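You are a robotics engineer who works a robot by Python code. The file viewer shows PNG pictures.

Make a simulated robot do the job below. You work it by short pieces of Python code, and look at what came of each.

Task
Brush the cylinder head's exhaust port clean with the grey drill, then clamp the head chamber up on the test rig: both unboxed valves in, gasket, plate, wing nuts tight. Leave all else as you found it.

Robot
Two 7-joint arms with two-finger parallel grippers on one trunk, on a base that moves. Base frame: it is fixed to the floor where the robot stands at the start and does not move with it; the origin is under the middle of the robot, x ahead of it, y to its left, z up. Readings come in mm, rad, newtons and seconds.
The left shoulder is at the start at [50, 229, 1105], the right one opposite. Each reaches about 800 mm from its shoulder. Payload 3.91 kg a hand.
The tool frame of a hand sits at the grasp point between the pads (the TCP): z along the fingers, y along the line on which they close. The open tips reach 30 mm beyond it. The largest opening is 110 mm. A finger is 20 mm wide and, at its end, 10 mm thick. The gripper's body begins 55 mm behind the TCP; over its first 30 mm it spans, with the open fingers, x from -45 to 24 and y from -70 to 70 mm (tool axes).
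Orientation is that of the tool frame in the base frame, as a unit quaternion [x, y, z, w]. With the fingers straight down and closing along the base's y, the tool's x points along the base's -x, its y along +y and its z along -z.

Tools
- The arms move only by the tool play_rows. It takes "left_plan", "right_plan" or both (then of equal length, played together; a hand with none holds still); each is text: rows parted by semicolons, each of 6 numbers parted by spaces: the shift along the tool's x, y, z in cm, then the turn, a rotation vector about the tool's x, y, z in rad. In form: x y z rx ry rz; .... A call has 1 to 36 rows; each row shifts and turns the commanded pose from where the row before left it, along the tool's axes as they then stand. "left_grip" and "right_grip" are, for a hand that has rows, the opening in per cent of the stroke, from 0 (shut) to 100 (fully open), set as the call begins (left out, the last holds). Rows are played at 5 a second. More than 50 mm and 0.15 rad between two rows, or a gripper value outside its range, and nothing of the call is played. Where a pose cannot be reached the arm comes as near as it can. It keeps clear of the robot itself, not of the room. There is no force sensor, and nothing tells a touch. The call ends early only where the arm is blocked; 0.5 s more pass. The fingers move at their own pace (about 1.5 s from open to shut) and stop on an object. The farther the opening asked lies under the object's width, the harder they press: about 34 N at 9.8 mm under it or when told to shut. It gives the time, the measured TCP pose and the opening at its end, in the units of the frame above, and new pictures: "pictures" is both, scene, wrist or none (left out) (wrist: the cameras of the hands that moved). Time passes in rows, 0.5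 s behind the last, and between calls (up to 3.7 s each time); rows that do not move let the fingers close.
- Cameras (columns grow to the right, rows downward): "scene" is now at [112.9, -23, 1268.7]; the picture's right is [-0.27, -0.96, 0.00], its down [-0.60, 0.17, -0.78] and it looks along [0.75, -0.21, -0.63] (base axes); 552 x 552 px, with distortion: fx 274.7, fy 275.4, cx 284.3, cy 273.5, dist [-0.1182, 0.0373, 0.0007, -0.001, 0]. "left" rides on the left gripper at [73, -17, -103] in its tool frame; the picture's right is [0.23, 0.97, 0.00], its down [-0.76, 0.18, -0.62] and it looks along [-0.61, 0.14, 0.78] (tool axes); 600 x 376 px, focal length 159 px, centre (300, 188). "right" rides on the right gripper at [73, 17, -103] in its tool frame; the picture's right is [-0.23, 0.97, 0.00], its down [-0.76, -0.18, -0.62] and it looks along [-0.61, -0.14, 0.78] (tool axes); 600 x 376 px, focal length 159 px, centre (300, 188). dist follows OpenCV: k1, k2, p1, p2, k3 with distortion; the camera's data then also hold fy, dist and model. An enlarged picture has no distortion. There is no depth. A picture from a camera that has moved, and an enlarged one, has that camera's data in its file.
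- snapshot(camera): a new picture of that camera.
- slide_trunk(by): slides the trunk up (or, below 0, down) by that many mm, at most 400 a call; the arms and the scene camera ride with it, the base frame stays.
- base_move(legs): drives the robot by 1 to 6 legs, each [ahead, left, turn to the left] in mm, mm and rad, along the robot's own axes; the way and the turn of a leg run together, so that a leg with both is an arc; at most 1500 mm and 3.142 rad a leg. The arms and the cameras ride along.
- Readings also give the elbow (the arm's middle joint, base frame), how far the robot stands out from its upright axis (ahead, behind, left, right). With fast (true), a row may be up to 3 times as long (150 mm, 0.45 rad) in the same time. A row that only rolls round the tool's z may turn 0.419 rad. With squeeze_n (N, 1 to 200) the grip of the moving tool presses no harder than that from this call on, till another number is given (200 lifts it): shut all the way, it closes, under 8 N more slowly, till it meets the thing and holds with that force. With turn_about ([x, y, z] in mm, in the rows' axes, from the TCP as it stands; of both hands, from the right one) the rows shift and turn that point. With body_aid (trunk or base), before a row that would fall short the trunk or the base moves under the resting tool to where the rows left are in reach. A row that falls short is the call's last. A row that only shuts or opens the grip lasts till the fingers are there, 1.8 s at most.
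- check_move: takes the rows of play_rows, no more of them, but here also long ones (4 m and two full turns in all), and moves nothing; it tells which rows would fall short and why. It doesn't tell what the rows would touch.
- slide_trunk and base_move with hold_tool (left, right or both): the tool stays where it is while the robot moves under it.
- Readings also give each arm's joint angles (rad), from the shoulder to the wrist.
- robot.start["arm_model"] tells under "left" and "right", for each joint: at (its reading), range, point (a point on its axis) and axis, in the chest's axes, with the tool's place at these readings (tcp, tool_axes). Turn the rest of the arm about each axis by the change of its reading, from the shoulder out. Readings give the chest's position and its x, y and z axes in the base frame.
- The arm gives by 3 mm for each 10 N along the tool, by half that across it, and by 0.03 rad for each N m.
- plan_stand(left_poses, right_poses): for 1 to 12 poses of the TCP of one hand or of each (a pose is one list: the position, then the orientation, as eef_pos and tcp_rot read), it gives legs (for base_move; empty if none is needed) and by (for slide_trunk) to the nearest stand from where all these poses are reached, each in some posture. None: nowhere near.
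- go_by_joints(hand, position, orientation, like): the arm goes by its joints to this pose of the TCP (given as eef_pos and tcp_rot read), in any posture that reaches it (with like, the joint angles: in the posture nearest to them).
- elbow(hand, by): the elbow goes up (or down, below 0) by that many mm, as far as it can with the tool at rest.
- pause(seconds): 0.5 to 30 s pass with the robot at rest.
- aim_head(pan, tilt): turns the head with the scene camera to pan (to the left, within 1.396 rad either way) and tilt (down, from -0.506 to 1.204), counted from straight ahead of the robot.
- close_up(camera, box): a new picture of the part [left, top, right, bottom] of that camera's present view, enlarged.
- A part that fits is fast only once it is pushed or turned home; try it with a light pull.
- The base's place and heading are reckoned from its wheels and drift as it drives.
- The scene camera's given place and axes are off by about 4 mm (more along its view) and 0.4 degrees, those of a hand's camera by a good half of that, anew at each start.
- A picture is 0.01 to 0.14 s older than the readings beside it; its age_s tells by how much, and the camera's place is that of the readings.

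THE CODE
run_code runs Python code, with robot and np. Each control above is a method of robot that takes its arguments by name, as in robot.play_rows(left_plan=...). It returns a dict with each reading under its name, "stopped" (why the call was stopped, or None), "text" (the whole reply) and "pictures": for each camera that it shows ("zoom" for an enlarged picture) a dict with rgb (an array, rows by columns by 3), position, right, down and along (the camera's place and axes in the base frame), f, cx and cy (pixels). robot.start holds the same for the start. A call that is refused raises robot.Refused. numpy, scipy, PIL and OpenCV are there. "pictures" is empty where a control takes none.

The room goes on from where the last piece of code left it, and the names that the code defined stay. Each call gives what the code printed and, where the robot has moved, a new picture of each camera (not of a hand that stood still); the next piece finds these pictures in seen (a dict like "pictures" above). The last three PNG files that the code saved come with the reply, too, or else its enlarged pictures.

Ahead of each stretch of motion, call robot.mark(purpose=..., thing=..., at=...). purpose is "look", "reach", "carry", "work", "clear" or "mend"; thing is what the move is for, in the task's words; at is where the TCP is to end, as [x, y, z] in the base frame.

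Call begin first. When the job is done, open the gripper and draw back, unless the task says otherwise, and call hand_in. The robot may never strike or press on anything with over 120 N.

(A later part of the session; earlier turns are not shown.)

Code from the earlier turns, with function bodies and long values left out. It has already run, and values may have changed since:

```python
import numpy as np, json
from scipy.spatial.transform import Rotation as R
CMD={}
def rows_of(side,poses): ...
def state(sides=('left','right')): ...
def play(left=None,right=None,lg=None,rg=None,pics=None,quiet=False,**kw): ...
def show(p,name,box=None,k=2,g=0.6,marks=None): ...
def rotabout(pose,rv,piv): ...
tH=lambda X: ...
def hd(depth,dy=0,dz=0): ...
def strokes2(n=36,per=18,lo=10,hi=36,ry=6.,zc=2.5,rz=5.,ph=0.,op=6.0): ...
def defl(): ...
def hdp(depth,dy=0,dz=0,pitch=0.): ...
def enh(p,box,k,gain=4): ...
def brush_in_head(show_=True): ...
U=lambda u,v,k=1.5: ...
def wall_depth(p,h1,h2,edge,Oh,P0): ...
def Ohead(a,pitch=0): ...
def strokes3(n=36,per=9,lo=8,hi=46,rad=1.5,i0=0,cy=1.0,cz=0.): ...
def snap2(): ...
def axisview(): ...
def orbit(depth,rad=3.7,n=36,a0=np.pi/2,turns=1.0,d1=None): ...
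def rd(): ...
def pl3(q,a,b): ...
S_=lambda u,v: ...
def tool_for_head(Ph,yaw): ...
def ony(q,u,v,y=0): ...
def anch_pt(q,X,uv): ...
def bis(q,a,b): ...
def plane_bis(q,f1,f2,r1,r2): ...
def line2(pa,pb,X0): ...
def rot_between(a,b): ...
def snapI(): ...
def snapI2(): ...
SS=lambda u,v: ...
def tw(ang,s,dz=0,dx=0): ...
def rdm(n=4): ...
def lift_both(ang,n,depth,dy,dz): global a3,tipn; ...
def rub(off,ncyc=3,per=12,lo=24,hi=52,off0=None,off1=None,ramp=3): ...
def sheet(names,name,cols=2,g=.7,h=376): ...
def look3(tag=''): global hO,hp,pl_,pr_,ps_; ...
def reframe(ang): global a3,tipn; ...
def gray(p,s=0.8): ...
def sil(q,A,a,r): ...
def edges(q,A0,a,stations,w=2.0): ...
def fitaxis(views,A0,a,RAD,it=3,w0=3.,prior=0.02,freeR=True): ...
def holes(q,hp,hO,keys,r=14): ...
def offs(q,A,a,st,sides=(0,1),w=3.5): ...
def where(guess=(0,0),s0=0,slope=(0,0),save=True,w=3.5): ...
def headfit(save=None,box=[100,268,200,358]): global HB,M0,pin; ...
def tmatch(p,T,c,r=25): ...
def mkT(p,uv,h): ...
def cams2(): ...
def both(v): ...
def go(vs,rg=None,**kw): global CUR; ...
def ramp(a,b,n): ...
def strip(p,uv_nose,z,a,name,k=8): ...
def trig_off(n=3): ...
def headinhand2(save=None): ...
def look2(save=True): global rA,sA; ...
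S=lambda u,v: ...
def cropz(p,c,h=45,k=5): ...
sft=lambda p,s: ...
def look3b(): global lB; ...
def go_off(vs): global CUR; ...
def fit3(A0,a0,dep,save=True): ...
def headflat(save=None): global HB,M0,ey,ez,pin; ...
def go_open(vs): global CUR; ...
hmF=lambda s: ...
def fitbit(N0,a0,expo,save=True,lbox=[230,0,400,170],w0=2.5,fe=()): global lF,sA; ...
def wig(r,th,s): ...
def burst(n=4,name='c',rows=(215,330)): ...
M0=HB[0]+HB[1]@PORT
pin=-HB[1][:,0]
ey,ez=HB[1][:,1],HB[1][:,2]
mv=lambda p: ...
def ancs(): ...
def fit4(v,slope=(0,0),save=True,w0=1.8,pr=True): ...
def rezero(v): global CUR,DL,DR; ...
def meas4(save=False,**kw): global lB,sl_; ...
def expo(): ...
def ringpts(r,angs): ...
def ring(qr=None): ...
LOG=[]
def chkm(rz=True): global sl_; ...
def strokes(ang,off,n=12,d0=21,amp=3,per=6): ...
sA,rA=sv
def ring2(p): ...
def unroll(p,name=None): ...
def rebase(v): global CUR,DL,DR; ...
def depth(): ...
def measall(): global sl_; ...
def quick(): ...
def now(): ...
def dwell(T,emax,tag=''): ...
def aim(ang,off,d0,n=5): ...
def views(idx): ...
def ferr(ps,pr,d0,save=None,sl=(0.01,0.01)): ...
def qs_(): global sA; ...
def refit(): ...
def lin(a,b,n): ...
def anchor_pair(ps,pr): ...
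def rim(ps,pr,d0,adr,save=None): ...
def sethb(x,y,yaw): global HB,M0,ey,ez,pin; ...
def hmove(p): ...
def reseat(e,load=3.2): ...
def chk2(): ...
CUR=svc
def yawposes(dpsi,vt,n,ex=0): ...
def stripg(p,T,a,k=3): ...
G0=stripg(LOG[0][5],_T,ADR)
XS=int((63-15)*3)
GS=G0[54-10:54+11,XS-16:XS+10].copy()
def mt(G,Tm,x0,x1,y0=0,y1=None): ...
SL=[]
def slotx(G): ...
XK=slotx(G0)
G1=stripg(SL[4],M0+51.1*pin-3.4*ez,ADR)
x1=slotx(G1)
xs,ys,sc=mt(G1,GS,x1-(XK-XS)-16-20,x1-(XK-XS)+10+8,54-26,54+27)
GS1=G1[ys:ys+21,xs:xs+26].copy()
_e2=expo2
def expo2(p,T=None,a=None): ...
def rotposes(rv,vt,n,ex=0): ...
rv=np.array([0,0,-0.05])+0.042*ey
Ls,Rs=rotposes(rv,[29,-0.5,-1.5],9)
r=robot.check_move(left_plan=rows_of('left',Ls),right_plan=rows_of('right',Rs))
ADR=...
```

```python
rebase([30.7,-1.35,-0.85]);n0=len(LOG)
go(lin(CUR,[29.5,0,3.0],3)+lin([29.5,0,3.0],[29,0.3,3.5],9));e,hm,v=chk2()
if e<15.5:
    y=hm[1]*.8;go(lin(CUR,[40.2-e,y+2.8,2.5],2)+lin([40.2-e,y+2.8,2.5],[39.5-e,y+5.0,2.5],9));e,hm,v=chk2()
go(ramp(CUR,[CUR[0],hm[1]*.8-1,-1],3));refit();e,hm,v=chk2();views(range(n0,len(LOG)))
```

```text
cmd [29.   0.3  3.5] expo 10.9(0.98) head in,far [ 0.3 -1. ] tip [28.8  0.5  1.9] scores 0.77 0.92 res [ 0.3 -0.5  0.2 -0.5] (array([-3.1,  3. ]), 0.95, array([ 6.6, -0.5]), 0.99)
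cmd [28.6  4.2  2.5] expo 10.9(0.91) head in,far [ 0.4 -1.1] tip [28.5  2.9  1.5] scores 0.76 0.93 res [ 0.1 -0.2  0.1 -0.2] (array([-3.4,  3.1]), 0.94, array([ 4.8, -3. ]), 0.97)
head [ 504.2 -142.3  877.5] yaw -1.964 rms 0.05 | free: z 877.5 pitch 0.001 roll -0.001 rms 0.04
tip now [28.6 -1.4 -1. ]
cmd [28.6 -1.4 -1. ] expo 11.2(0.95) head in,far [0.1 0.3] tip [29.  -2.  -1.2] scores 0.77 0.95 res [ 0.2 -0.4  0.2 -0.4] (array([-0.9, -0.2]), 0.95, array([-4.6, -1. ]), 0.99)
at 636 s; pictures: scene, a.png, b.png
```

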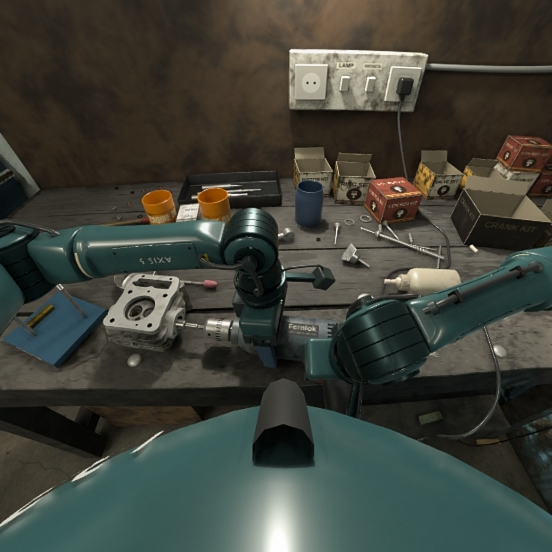

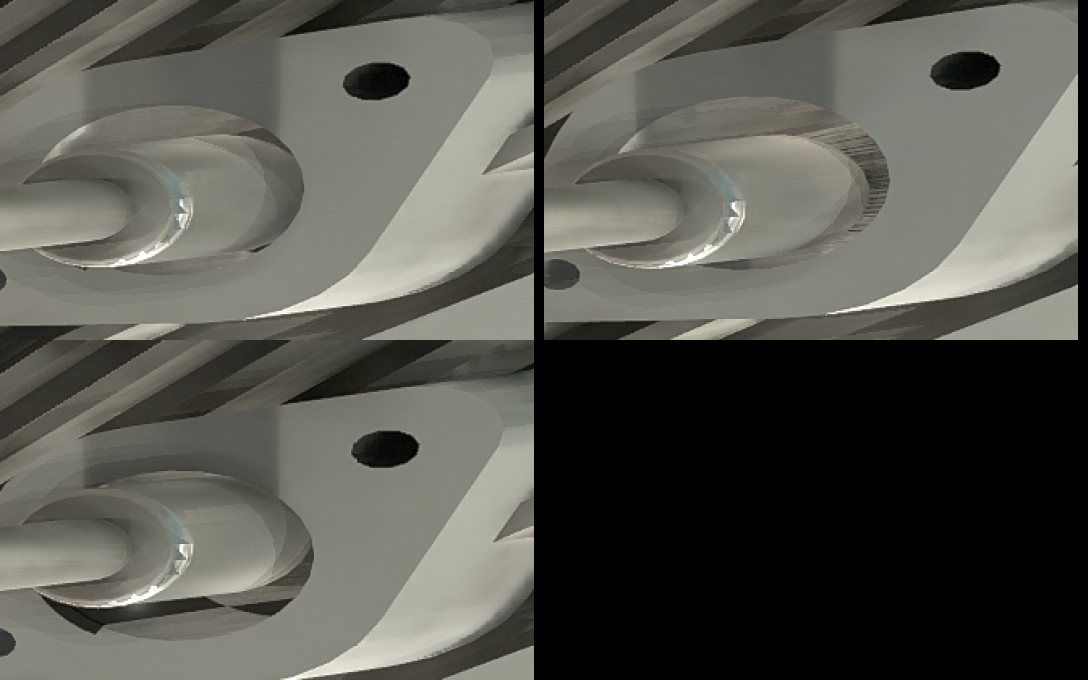

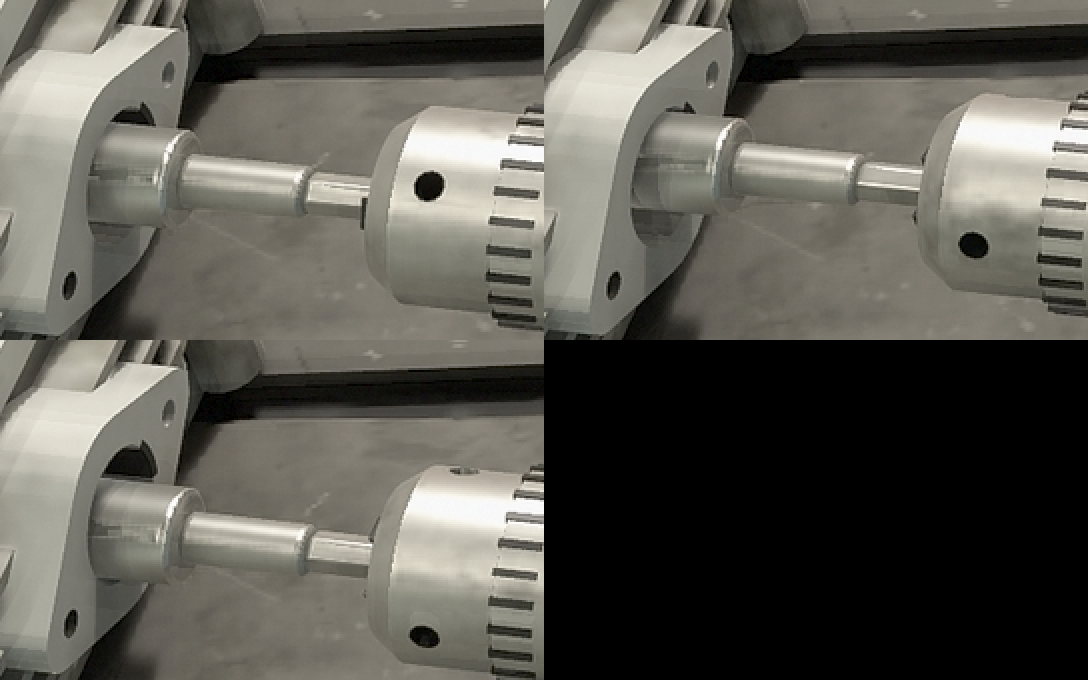

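```python
rebase([29,-1.7,-1.1]);n0=len(LOG)
go(lin(CUR,[31,3.6,3.6],4)+lin([31,3.6,3.6],[31,6.5,4.4],11));e,hm,v=chk2()
go(ramp(CUR,[CUR[0],hm[1]*.8-1.4,-1],3));refit();e,hm,v=chk2();views(range(n0,len(LOG)))
```

```text
cmd [31.   6.5  4.4] expo 14.6(0.87) head in,far [-1.   3.9] tip [36.1  0.2  2.2] scores 0.79 0.94 res [-0.  0. -0.  0.] (array([ 6.5, -9.2]), 0.96, array([-30.1,  15.6]), 0.86)
head [ 505.9 -143.6  877.5] yaw -1.937 rms 0.04 | free: z 877.6 pitch 0.000 roll -0.001 rms 0.02
tip now [31.5 -1.2 -1. ]
cmd [31.5 -1.2 -1. ] expo 24.6(0.96) head in,far [0.1 0.2] tip [43.6 -0.9  0. ] scores 0.72 0.78 res [-0.2  0.3 -0.1  0.4] (array([-1.1, -0.1]), 0.97, array([ 0. , -1.4]), 0.99)
at 644 s; pictures: scene, right, left, a.png, b.png
```

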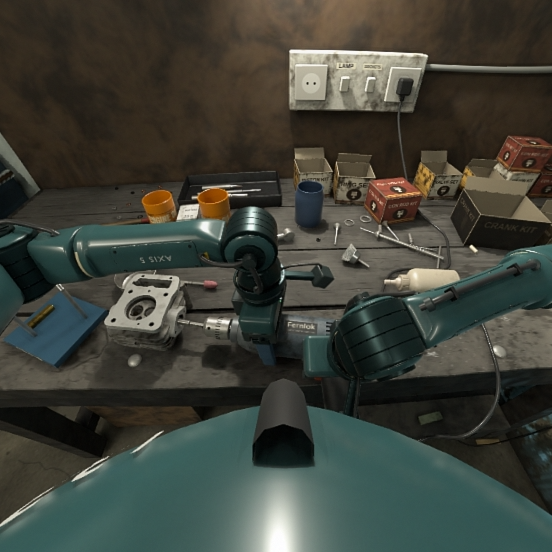

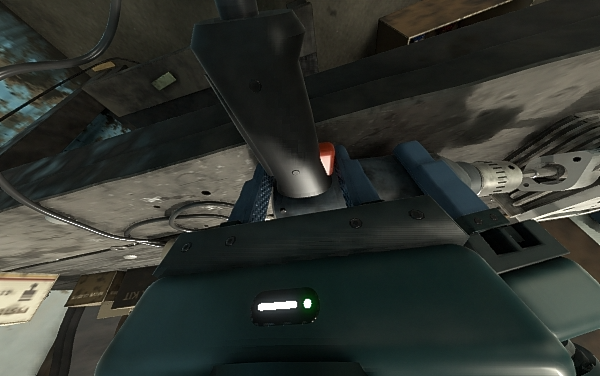

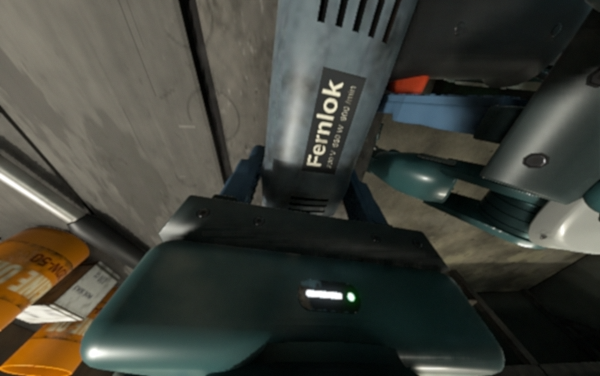

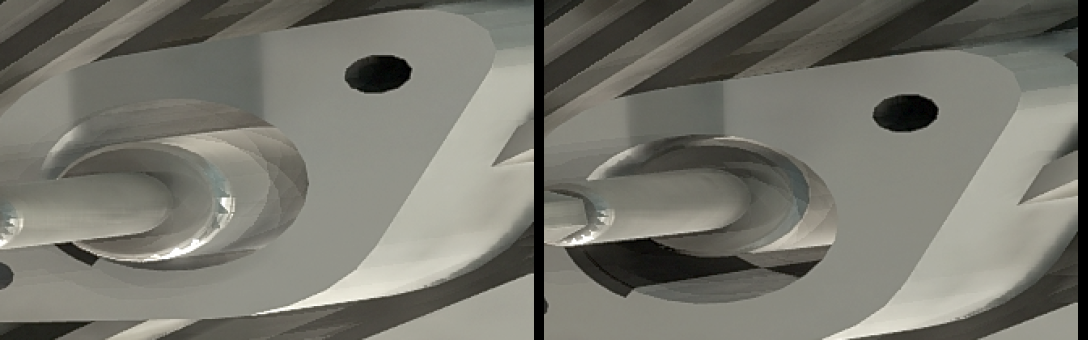

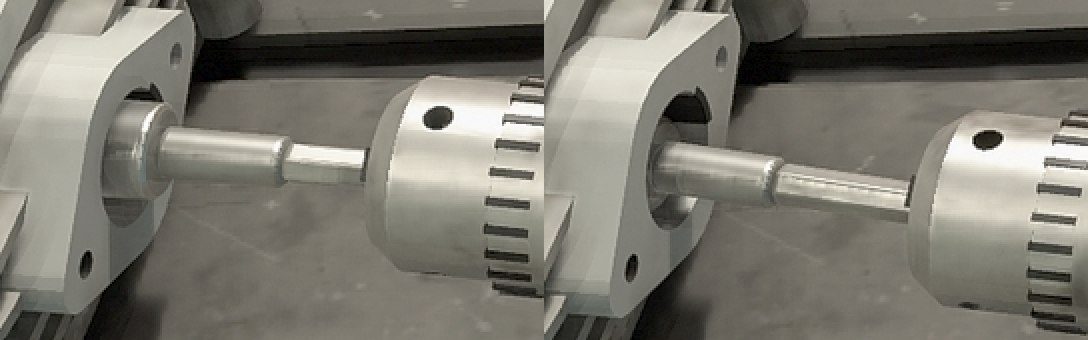

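```python
rebase([30,-0.9,-0.3]);SL=[]
e=reseat(24.6,load=3.2);go(ramp(CUR,[CUR[0]-2.5,0,-1.0],4));e,hm=qs_()
refit();rebase([45.5,CUR[1],CUR[2]])
if e<12.5:
    robot.mark(purpose='work',thing='exhaust port, brushing with the drill',at=[float(x) for x in both([27,0,0])[1][0]])
    go(ramp(CUR,[27,0,-0.6],5));n0=len(LOG);e,hm,v=chk2();e,hm,v=chk2();views(range(n0,len(LOG)))
sheet([p['rgb'][215:385,20:292] for p in SL],'c',cols=3,h=260)
```

```text
cmd [36.1  0.  -2.2] expo 23.6(0.92) head in,far [0.2 0.2]
cmd [39.6  0.  -3.2] expo 17.2(0.91) head in,far [0.4 0.2]
cmd [43.1  0.  -3.2] expo 17.2(0.90) head in,far [0.5 0.2]
cmd [46.6  0.  -3.2] expo 11.9(0.92) head in,far [0.4 0.2]
cmd [48.1  0.  -3.2] expo 10.9(0.91) head in,far [0.5 0.1]
cmd [45.6  0.  -1. ] expo 9.9(0.94) head in,far [0.5 0.1]
head [ 506.1 -143.2  877.5] yaw -1.940 rms 0.04 | free: z 877.6 pitch 0.001 roll -0.001 rms 0.03
tip now [45.2  0.1 -1. ]
cmd [27.   0.  -0.6] expo 10.6(0.90) head in,far [0.  0.2] tip [29.3  1.1 -2.7] scores 0.76 0.94 res [ 0.2 -0.3  0.1 -0.4] (array([-0.8, -0.1]), 0.97, array([ 2.4, -1.9]), 0.98)
cmd [27.   0.  -0.6] expo 10.9(0.90) head in,far [-0.   0.2] tip [28.7  0.4 -2.1] scores 0.76 0.92 res [ 0.2 -0.4  0.2 -0.4] (array([-0.7, -0. ]), 0.97, array([ 2.9, -2.3]), 0.98)
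at 655 s; pictures: scene, a.png, b.png, c.png
```

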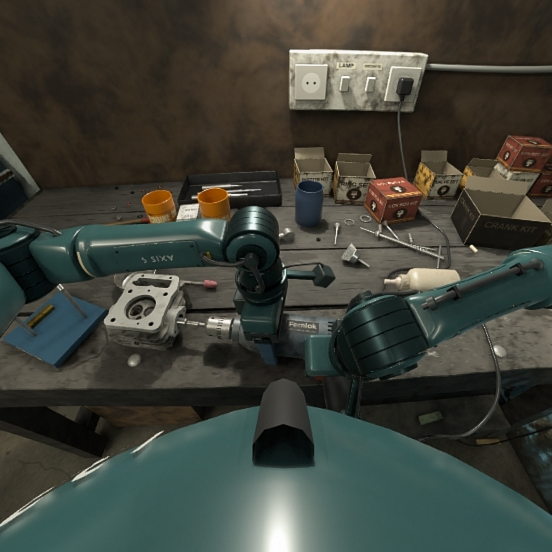

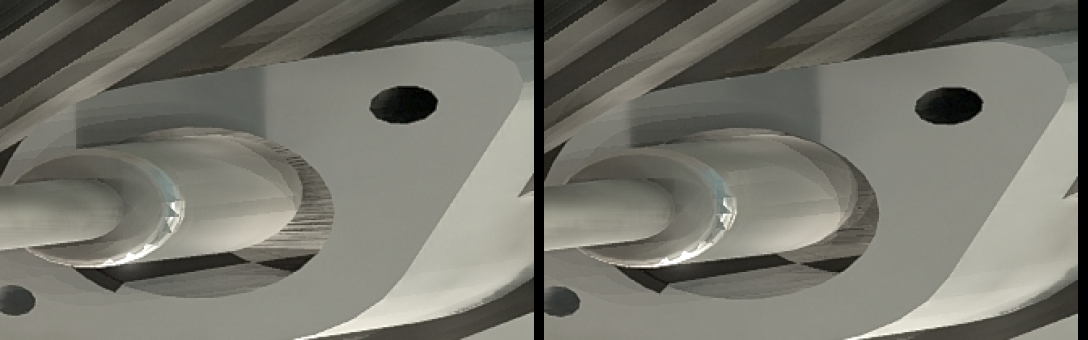

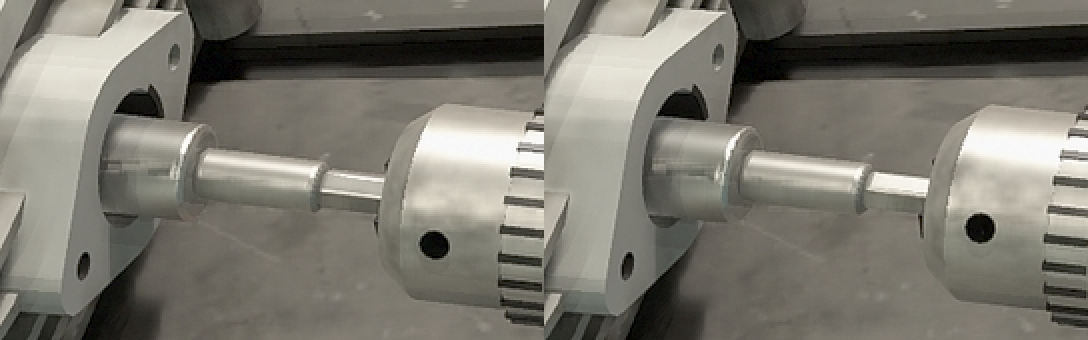

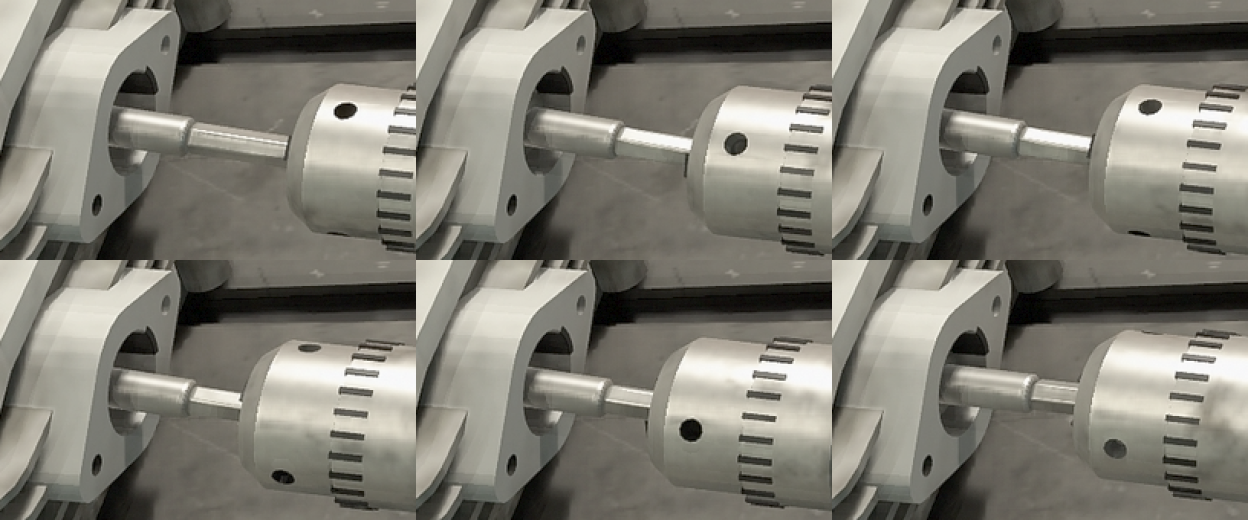

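```python
rebase([29,0.7,-2.4]);n0=len(LOG)
go(lin(CUR,[27,3.2,2.4],4)+lin([27,3.2,2.4],[27,4.8,2.6],5));e,hm,v=chk2()
z=2.6+np.clip((1.6-v[2])*1.3,-1.5,1.5);y=max(4.8,hm[1]*.8+4.2);d=27-(e-10.7)
go(lin(CUR,[d,y+.5,z],2)+lin([d,y+.5,z],[d-1,y+2.2,z],7)+ramp([d-1,y+2.2,z],[d-1,y-3.2,-1.2],3));refit();e,hm,v=chk2();views(range(n0,len(LOG)))
```

```text
cmd [27.   4.8  2.6] expo 11.2(0.87) head in,far [-0.4  1.5] tip [28.4  2.6  0.3] scores 0.76 0.93 res [ 0. -0.  0. -0.] (array([ 1.8, -3.2]), 0.97, array([-11.6,  10.9]), 0.98)
head [ 507.8 -144.5  877.5] yaw -1.911 rms 0.04 | free: z 877.6 pitch 0.001 roll -0.001 rms 0.02
tip now [26.  -1.  -1.2]
cmd [26.  -1.  -1.2] expo 13.9(0.92) head in,far [ 0.  -0.1] tip [29.1 -1.2 -1.1] scores 0.75 0.93 res [ 0.2 -0.3  0.1 -0.4] (array([-1.2,  0.8]), 0.99, array([-7.5,  4.3]), 0.99)
at 664 s; pictures: scene, right, left, a.png, b.png
```

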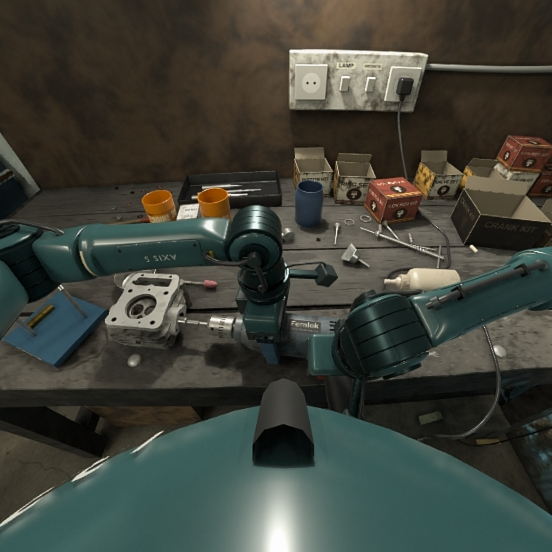

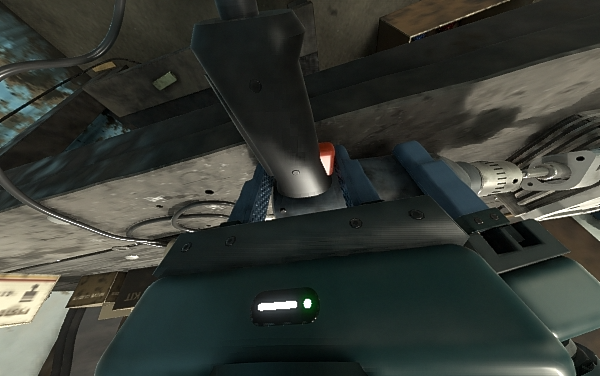

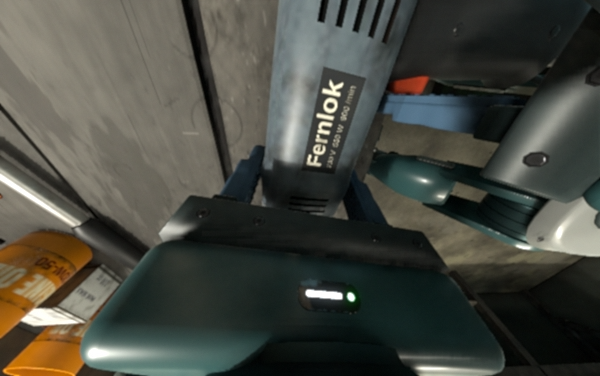

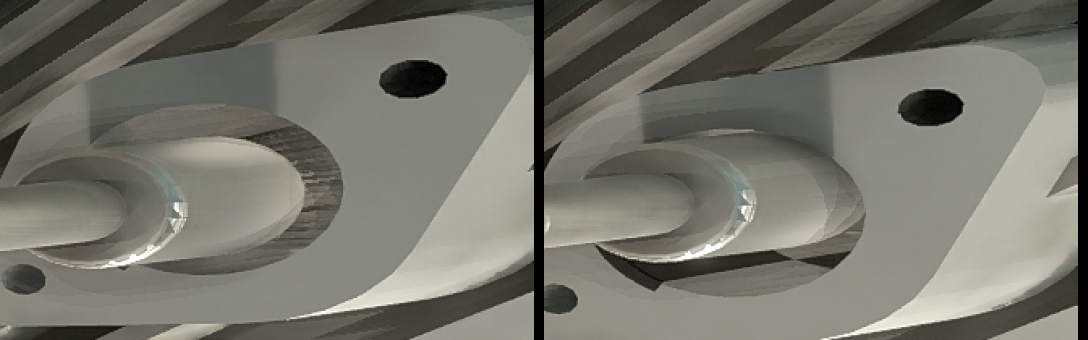

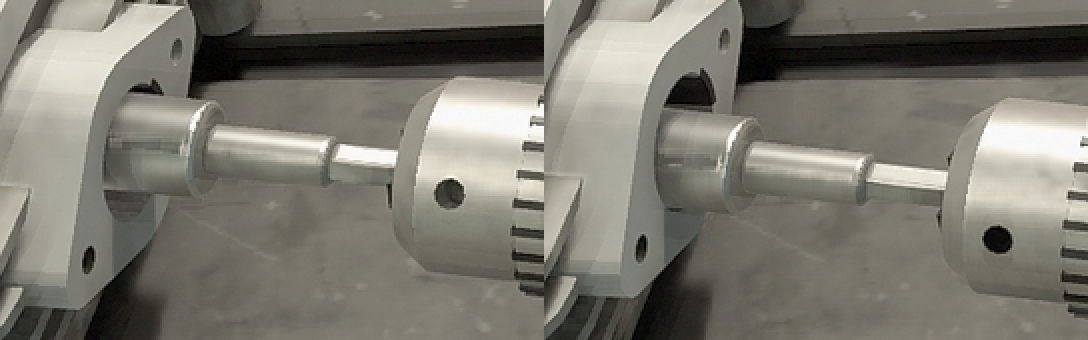

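```python
rebase([25.9,-1.2,-1.1]);n0=len(LOG)
go(lin(CUR,[26,3.4,3.4],3)+lin([26,3.4,3.4],[25.5,4.6,3.5],6));e,hm,v=chk2()
z=3.5+np.clip((1.6-v[2])*1.2,-1.2,1.2);y=max(4.6,hm[1]*.8+4.0);d=29-(e-10.7)
if e<16.5: go(lin(CUR,[d,y+.4,z],2)+lin([d,y+.4,z],[d-1.5,y+2,z],7)+ramp([d-1.5,y+2,z],[d-1.5,y-3.2,-1.2],3))
else: go(ramp(CUR,[CUR[0],y-5,-1.2],3))
refit();e,hm,v=chk2();views(range(n0,len(LOG)))
```

```text
cmd [25.5  4.6  3.5] expo 24.9(0.90) head in,far [-0.1  0.5] tip [40.2  2.4 -0.9] scores 0.69 0.91 res [ 0.4 -0.7  0.3 -0.8] (array([-0.3, -0.7]), 0.99, array([-1.6,  4.2]), 0.98)
head [ 508.  -144.6  877.5] yaw -1.910 rms 0.04 | free: z 877.6 pitch 0.001 roll -0.001 rms 0.02
tip now [25.5 -0.7 -1.2]
cmd [25.5 -0.7 -1.2] expo 24.9(0.88) head in,far [0.1 0.1] tip [49.2  7.8 -4.9] scores 0.70 0.89 res [ 0. -0.  0. -0.] (array([-1. ,  0.1]), 0.99, array([ 7.6, -0.9]), 0.99)
at 670 s; pictures: scene, a.png, b.png
```

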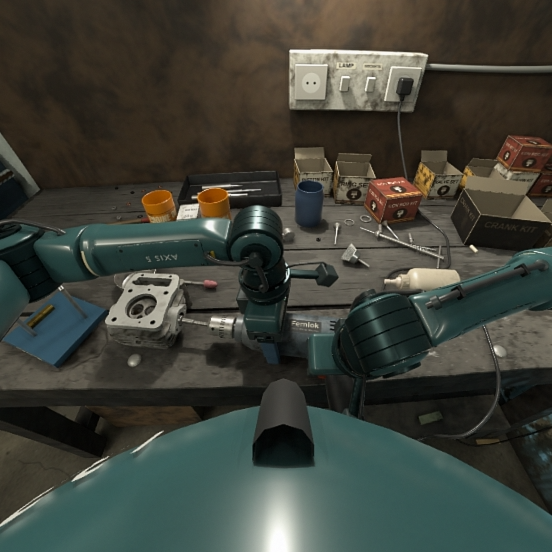

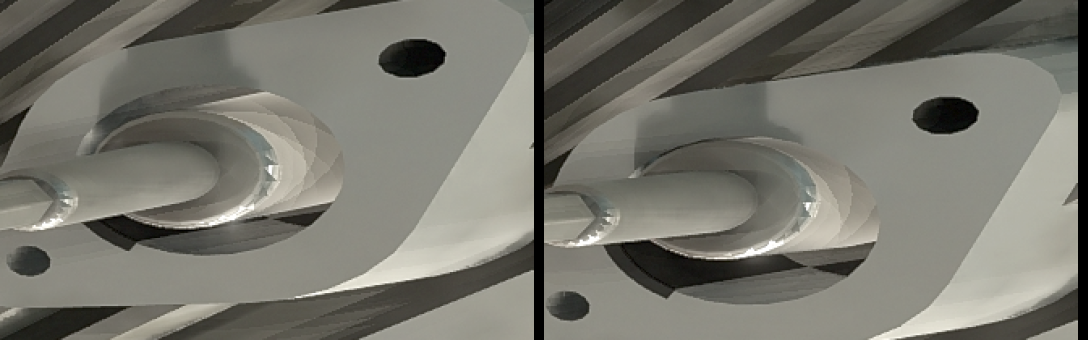

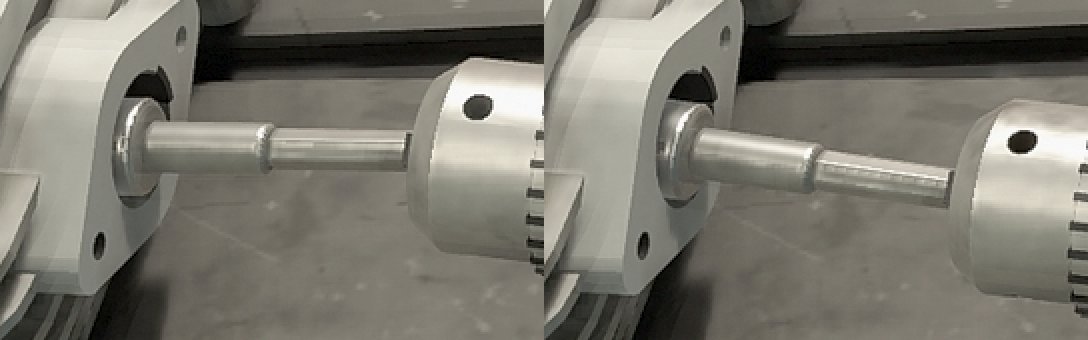

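```python
def reseat2(e):
    global SL
    e=reseat(e,load=3.2);go(ramp(CUR,[CUR[0]-2.5,0,-0.6],4));e,hm=qs_();refit();rebase([45.5,CUR[1],CUR[2]]);return e
rebase([25.0,-0.7,-1.2]);SL=[]
e=reseat2(24.9)
if e<12:
    robot.mark(purpose='work',thing='exhaust port, brushing with the drill',at=[float(x) for x in both([27,2,4])[1][0]])
    go(ramp(CUR,[26,0,0.8],5));n0=len(LOG);e,hm,v=chk2();e,hm,v2=chk2();views(range(n0,len(LOG)))
```

```text
cmd [35.8  0.  -2.2] expo 24.9(0.91) head in,far [0.1 0.1]
cmd [39.3  0.  -3.2] expo 21.6(0.91) head in,far [ 0.1 -0. ]
cmd [42.8  0.  -3.2] expo 17.6(0.91) head in,far [0.2 0.1]
cmd [46.3  0.  -3.2] expo 15.2(0.92) head in,far [0.1 0.1]
cmd [49.8  0.  -3.2] expo 10.6(0.89) head in,far [0.2 0.2]
cmd [47.3  0.  -0.6] expo 9.9(0.90) head in,far [0.1 0.1]
head [ 508.1 -144.5  877.5] yaw -1.911 rms 0.04 | free: z 877.6 pitch 0.001 roll -0.001 rms 0.03
tip now [47.2  0.  -0.6]
cmd [26.   0.   0.8] expo 10.6(0.84) head in,far [-0.1  0.1] tip [29.1 -0.3  0.5] scores 0.76 0.93 res [ 0.3 -0.5  0.2 -0.6] (array([-0.7,  0.2]), 0.98, array([ 7.6, -4.8]), 0.99)
cmd [26.   0.   0.8] expo 10.9(0.97) head in,far [-0.   0.1] tip [29.1 -0.3  0.4] scores 0.76 0.95 res [ 0.3 -0.6  0.3 -0.7] (array([-0.7,  0.2]), 0.98, array([ 7.8, -4.6]), 0.99)
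at 682 s; pictures: scene, right, left, a.png, b.png
```

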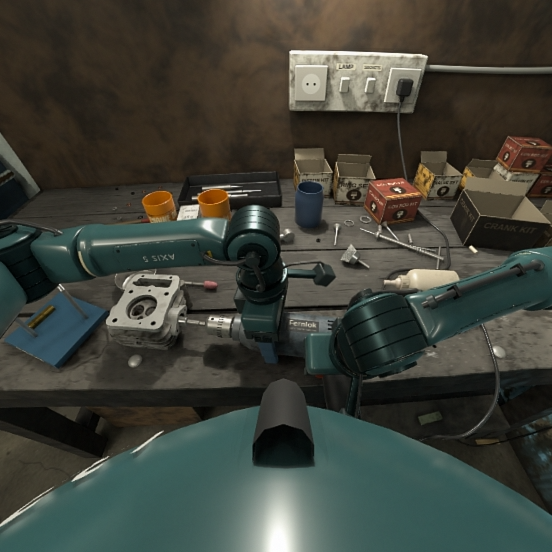

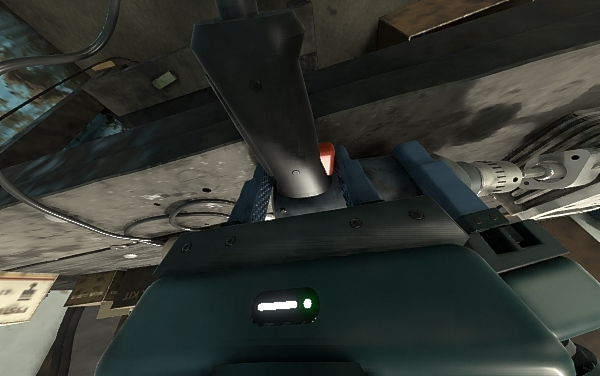

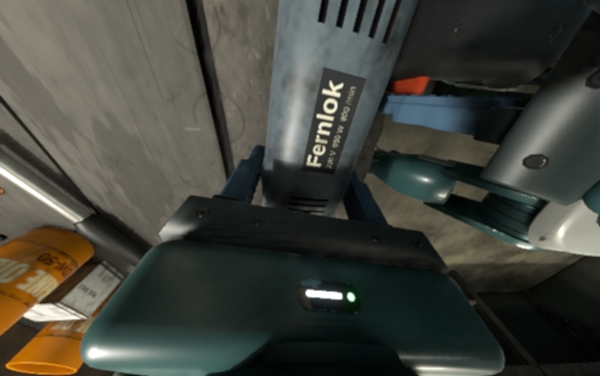

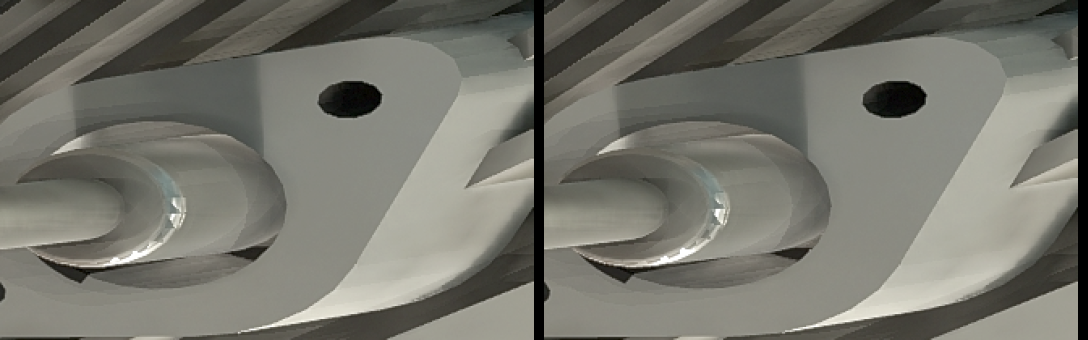

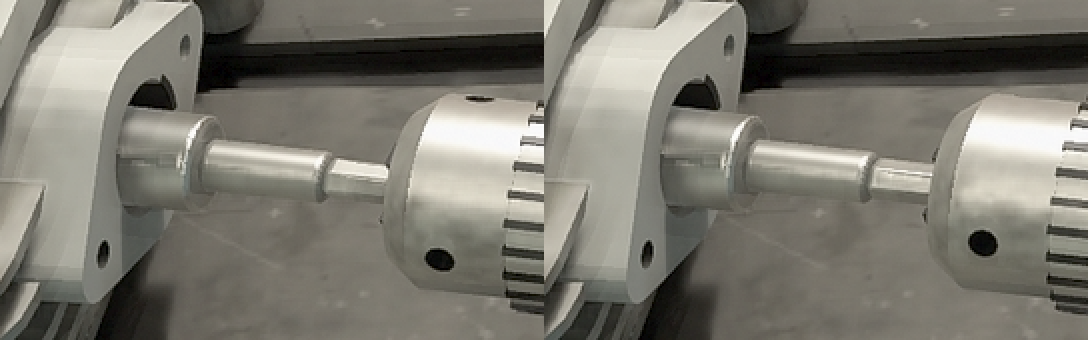

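```python
def hold(ang,y,z,d,chunks=4,n=8,emax=12.6,amp=1.5,gain=1.0):
    """press toward stave ang; (y,z) first aim, steered by the measured contact"""
    t=np.radians(ang);nrm=np.array([np.cos(t),np.sin(t)]);tg=np.array([-nrm[1],nrm[0]]);a=np.array([y,z],float)
    for k in range(chunks):
        vs=lin(CUR,[d,*a],3 if k==0 else 1)+[np.array([d+amp*np.sin(2*np.pi*i/n),*a]) for i in range(1,n+1)]
        go(vs);e,hm,v=chk2()
        if e>emax: break
        if abs(v[1:]).max()<4.5: a=a-tg*np.clip(gain*(v[1:]@tg),-1,1)
    go(ramp(CUR,[CUR[0],hm[1]*.8-1.2,-1.2],3));refit();return chk2()
rebase([29.1,-0.3,0.45]);n0=len(LOG)
e,hm,v=hold(45,2.6,3.6,30);views(range(n0,len(LOG)))
```

```text
cmd [30.   2.6  3.6] expo 11.6(0.93) head in,far [-0.3  1.1] tip [30.8 -0.3  2.4] scores 0.77 0.95 res [ 0. -0.  0. -0.] (array([ 1. , -2.1]), 0.97, array([-14.9,   7.1]), 0.99)
cmd [30.   3.3  2.9] expo 12.2(0.89) head in,far [-0.3  1.1] tip [32.2  1.8  2.2] scores 0.75 0.95 res [ 0.3 -0.4  0.2 -0.5] (array([ 0.9, -2.3]), 0.99, array([-6.1, -4.5]), 0.99)
cmd [30.   3.5  2.7] expo 11.9(0.88) head in,far [-0.3  1. ] tip [32.1  2.2  2. ] scores 0.75 0.92 res [ 0.3 -0.5  0.2 -0.6] (array([ 0.9, -1.9]), 0.99, array([-6.7, -3.8]), 0.99)
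cmd [30.   3.4  2.8] expo 12.2(0.86) head in,far [-0.4  0.9] tip [31.7  1.9  2. ] scores 0.76 0.95 res [ 0.2 -0.4  0.2 -0.5] (array([ 1. , -1.8]), 0.98, array([-5.9, -0.3]), 1.0)
head [ 508.3 -144.7  877.5] yaw -1.903 rms 0.04 | free: z 877.6 pitch 0.001 roll -0.001 rms 0.02
tip now [30.2 -1.  -1.2]
cmd [30.2 -1.  -1.2] expo 12.2(0.87) head in,far [0.  0.2] tip [31.6 -1.1 -1.1] scores 0.76 0.94 res [ 0.3 -0.5  0.2 -0.5] (array([-0.9,  0. ]), 0.98, array([ 2.2, -3.1]), 0.99)
at 696 s; pictures: scene, a.png, b.png
```

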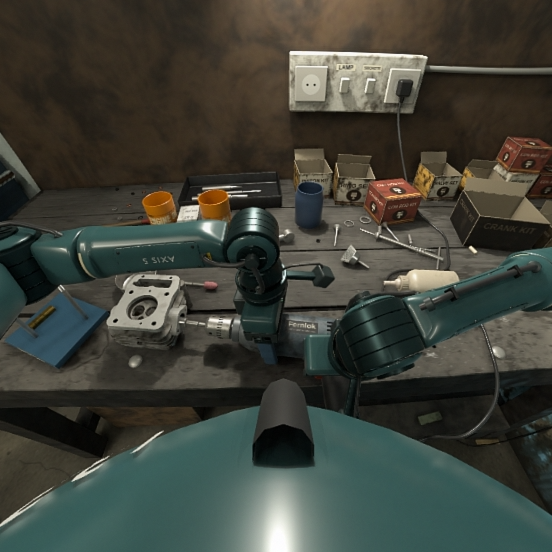

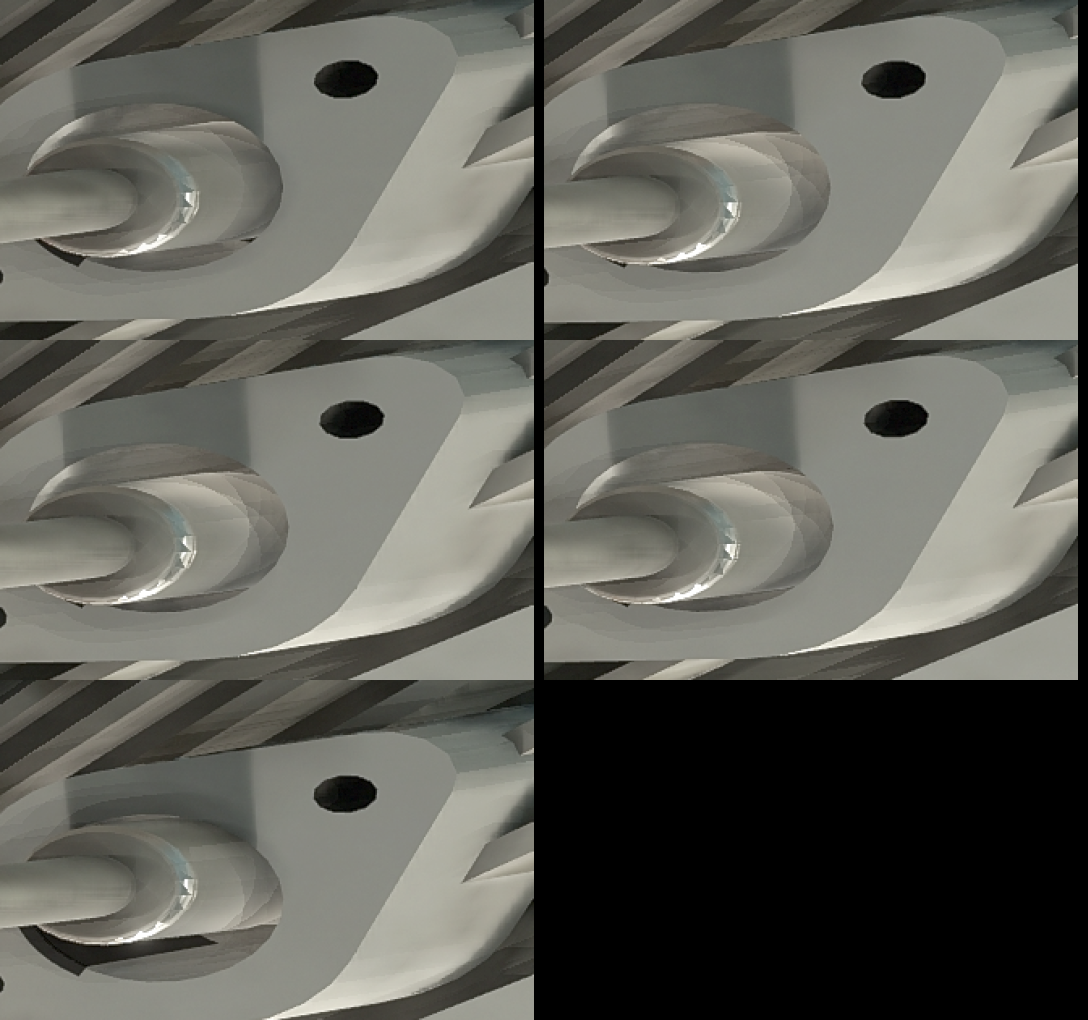

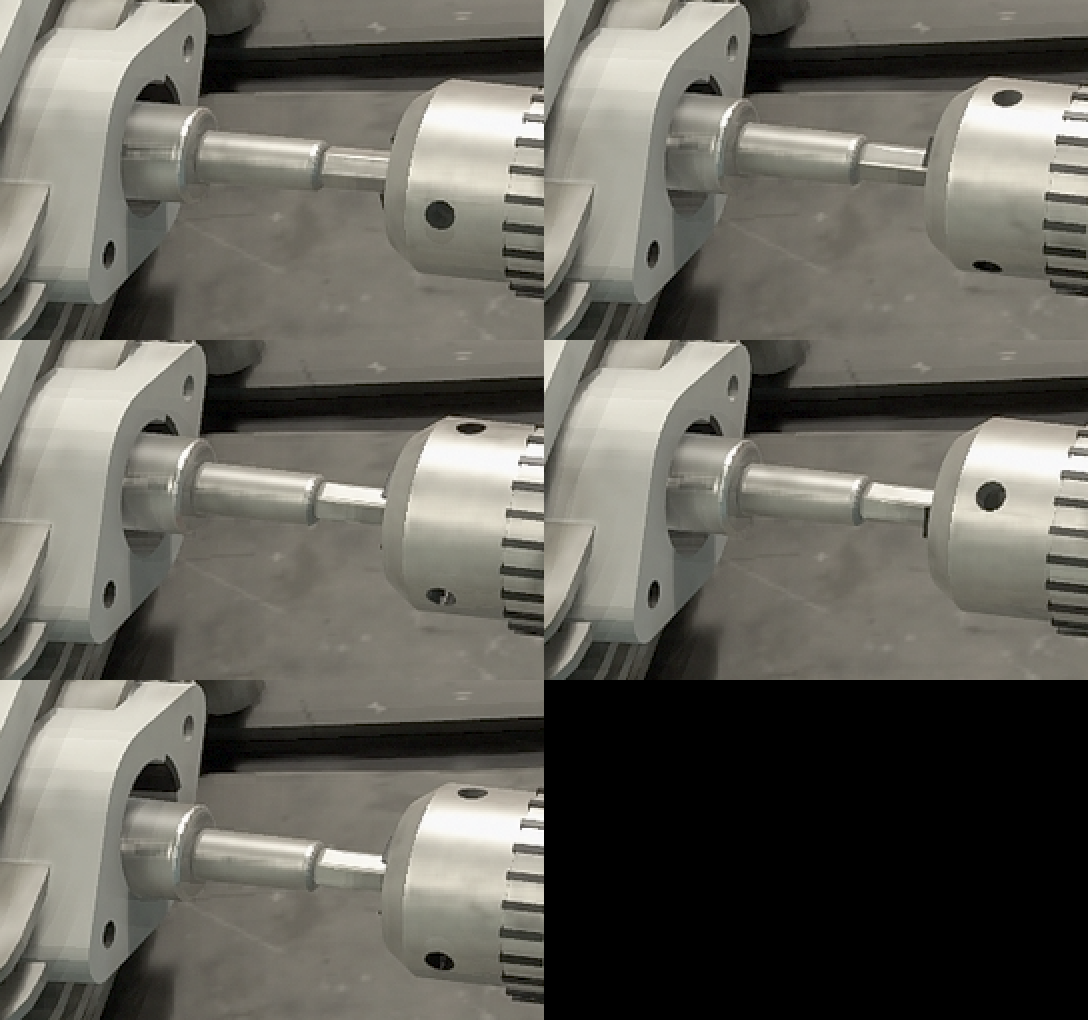

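```python
rebase([30.1,-1.1,-1.1]);n0=len(LOG)
e,hm,v=hold(90,-0.3,3.5,28,chunks=3,emax=13.2)
views(range(n0,len(LOG)))
```

```text
cmd [28.  -0.3  3.5] expo 12.6(0.85) head in,far [ 0.1 -1. ] tip [29.3  1.1  1.6] scores 0.74 0.95 res [ 0.3 -0.4  0.2 -0.5] (array([-2.3,  2.9]), 0.95, array([ 9.7, -2.3]), 0.99)
cmd [28.  -1.3  3.5] expo 12.6(0.85) head in,far [ 0.4 -1.8] tip [29.3  1.6  1.9] scores 0.75 0.93 res [ 0.2 -0.4  0.2 -0.5] (array([-3.9,  5. ]), 0.98, array([10.9, -3.4]), 1.0)
cmd [28.  -2.3  3.5] expo 12.9(0.86) head in,far [ 0.5 -2.7] tip [29.4  1.   1.9] scores 0.75 0.95 res [ 0.4 -0.7  0.3 -0.8] (array([-5.1,  7. ]), 0.96, array([ 10.7, -10.6]), 0.99)
head [ 506.8 -144.2  877.5] yaw -1.928 rms 0.05 | free: z 877.5 pitch 0.001 roll -0.001 rms 0.03
tip now [27.9 -0.9 -1.2]
cmd [27.9 -0.9 -1.2] expo 13.2(0.83) head in,far [0.  0.3] tip [30.3 -0.6 -1.7] scores 0.75 0.94 res [ 0.2 -0.3  0.1 -0.4] (array([-0.8, -0.3]), 0.96, array([3.5, 4.4]), 0.99)
at 708 s; pictures: scene, a.png, b.png
```

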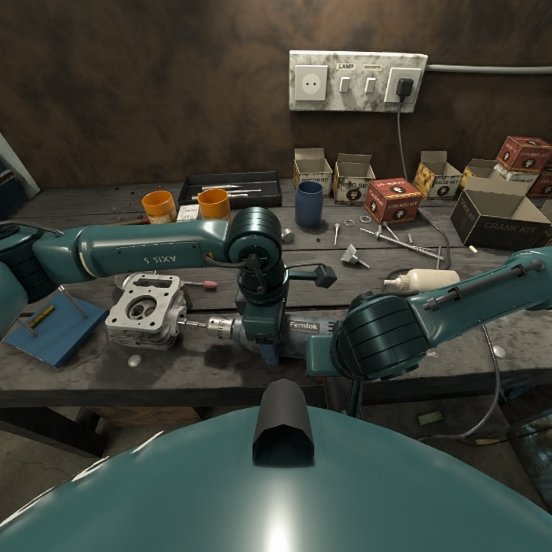

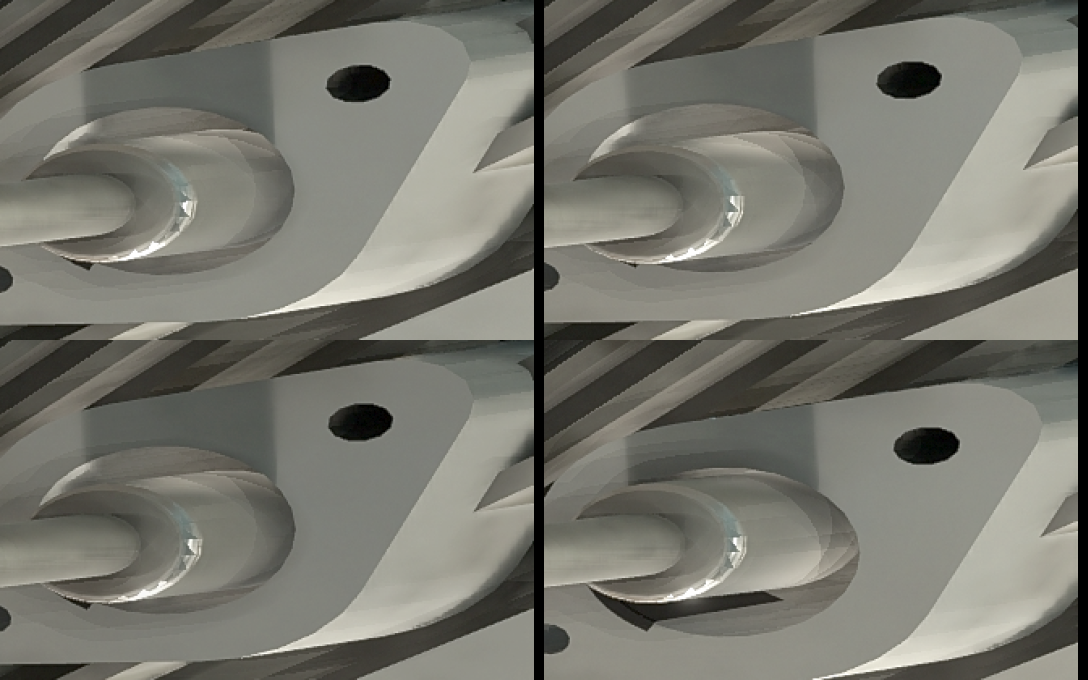

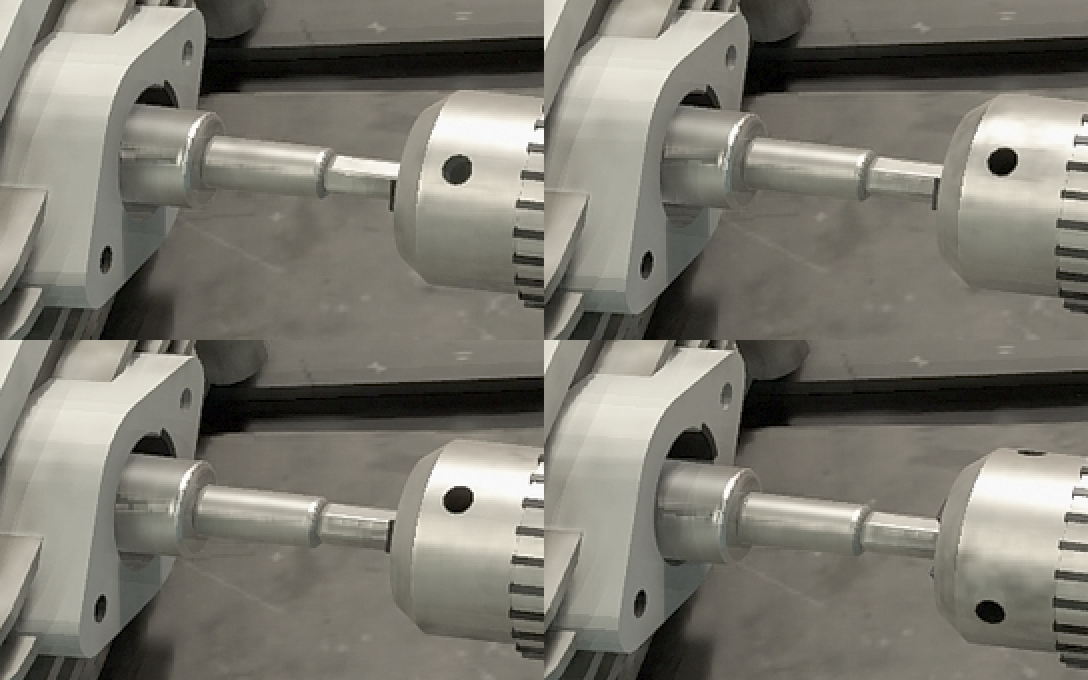

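```python
rebase([27.9,-0.7,-1.5]);n0=len(LOG)
go(ramp(CUR,[11,0.5,0],4))
e,hm,v=hold(0,4.0,0.8,10.5,chunks=3,emax=14.6)
views(range(n0,len(LOG)))
```

```text
cmd [10.5  4.   0.8] expo 13.9(0.88) head in,far [-0.   0.4] Traceback (most recent call last):
  File "code199", line 16, in chk2
    look2(False);e,sc=expo2(sA);hm=hmove(sA);print('cmd',CUR.round(1),'expo %.1f(%.2f)'%(e,sc),'head in,far',hm.round(1),end=' ');v=rim(sA,rA,CUR[0]+e-10.7,ADR);LOG.append((CUR.copy(),v,None,e,None,sA,rA));return e,hm,v
                                                                                                                                    ~~~^^^^^^^^^^^^^^^^^^^^^^^^^
  File "code198", line 10, in rim
    qs,qr=anchor_pair(ps,pr);X0=M0+d0*pin+41*adr
          ~~~~~~~~~~~^^^^^^^
  File "code198", line 7, in anchor_pair
    u=proj(qr,X);m,s3=tmatch(pr,TH_[0],u,30);d=m+TH_[1]-u;qr['cx']+=d[0];qr['cy']+=d[1]
                      ~~~~~~^^^^^^^^^^^^^^^^
  File "code124", line 4, in tmatch
    m=cv2.matchTemplate(g[y0:y0+h+2*r,x0:x0+w+2*r],T,cv2.TM_CCOEFF_NORMED);j,i=np.unravel_index(m.argmax(),m.shape)
cv2.error: OpenCV(4.12.0) /io/opencv/modules/imgproc/src/templmatch.cpp:1179: error: (-215:Assertion failed) _img.size().height <= _templ.size().height && _img.size().width <= _templ.size().width in function 'matchTemplate'
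at 714 s; pictures: scene, right, left, 1213_zoom.png, 1214_zoom.png
```

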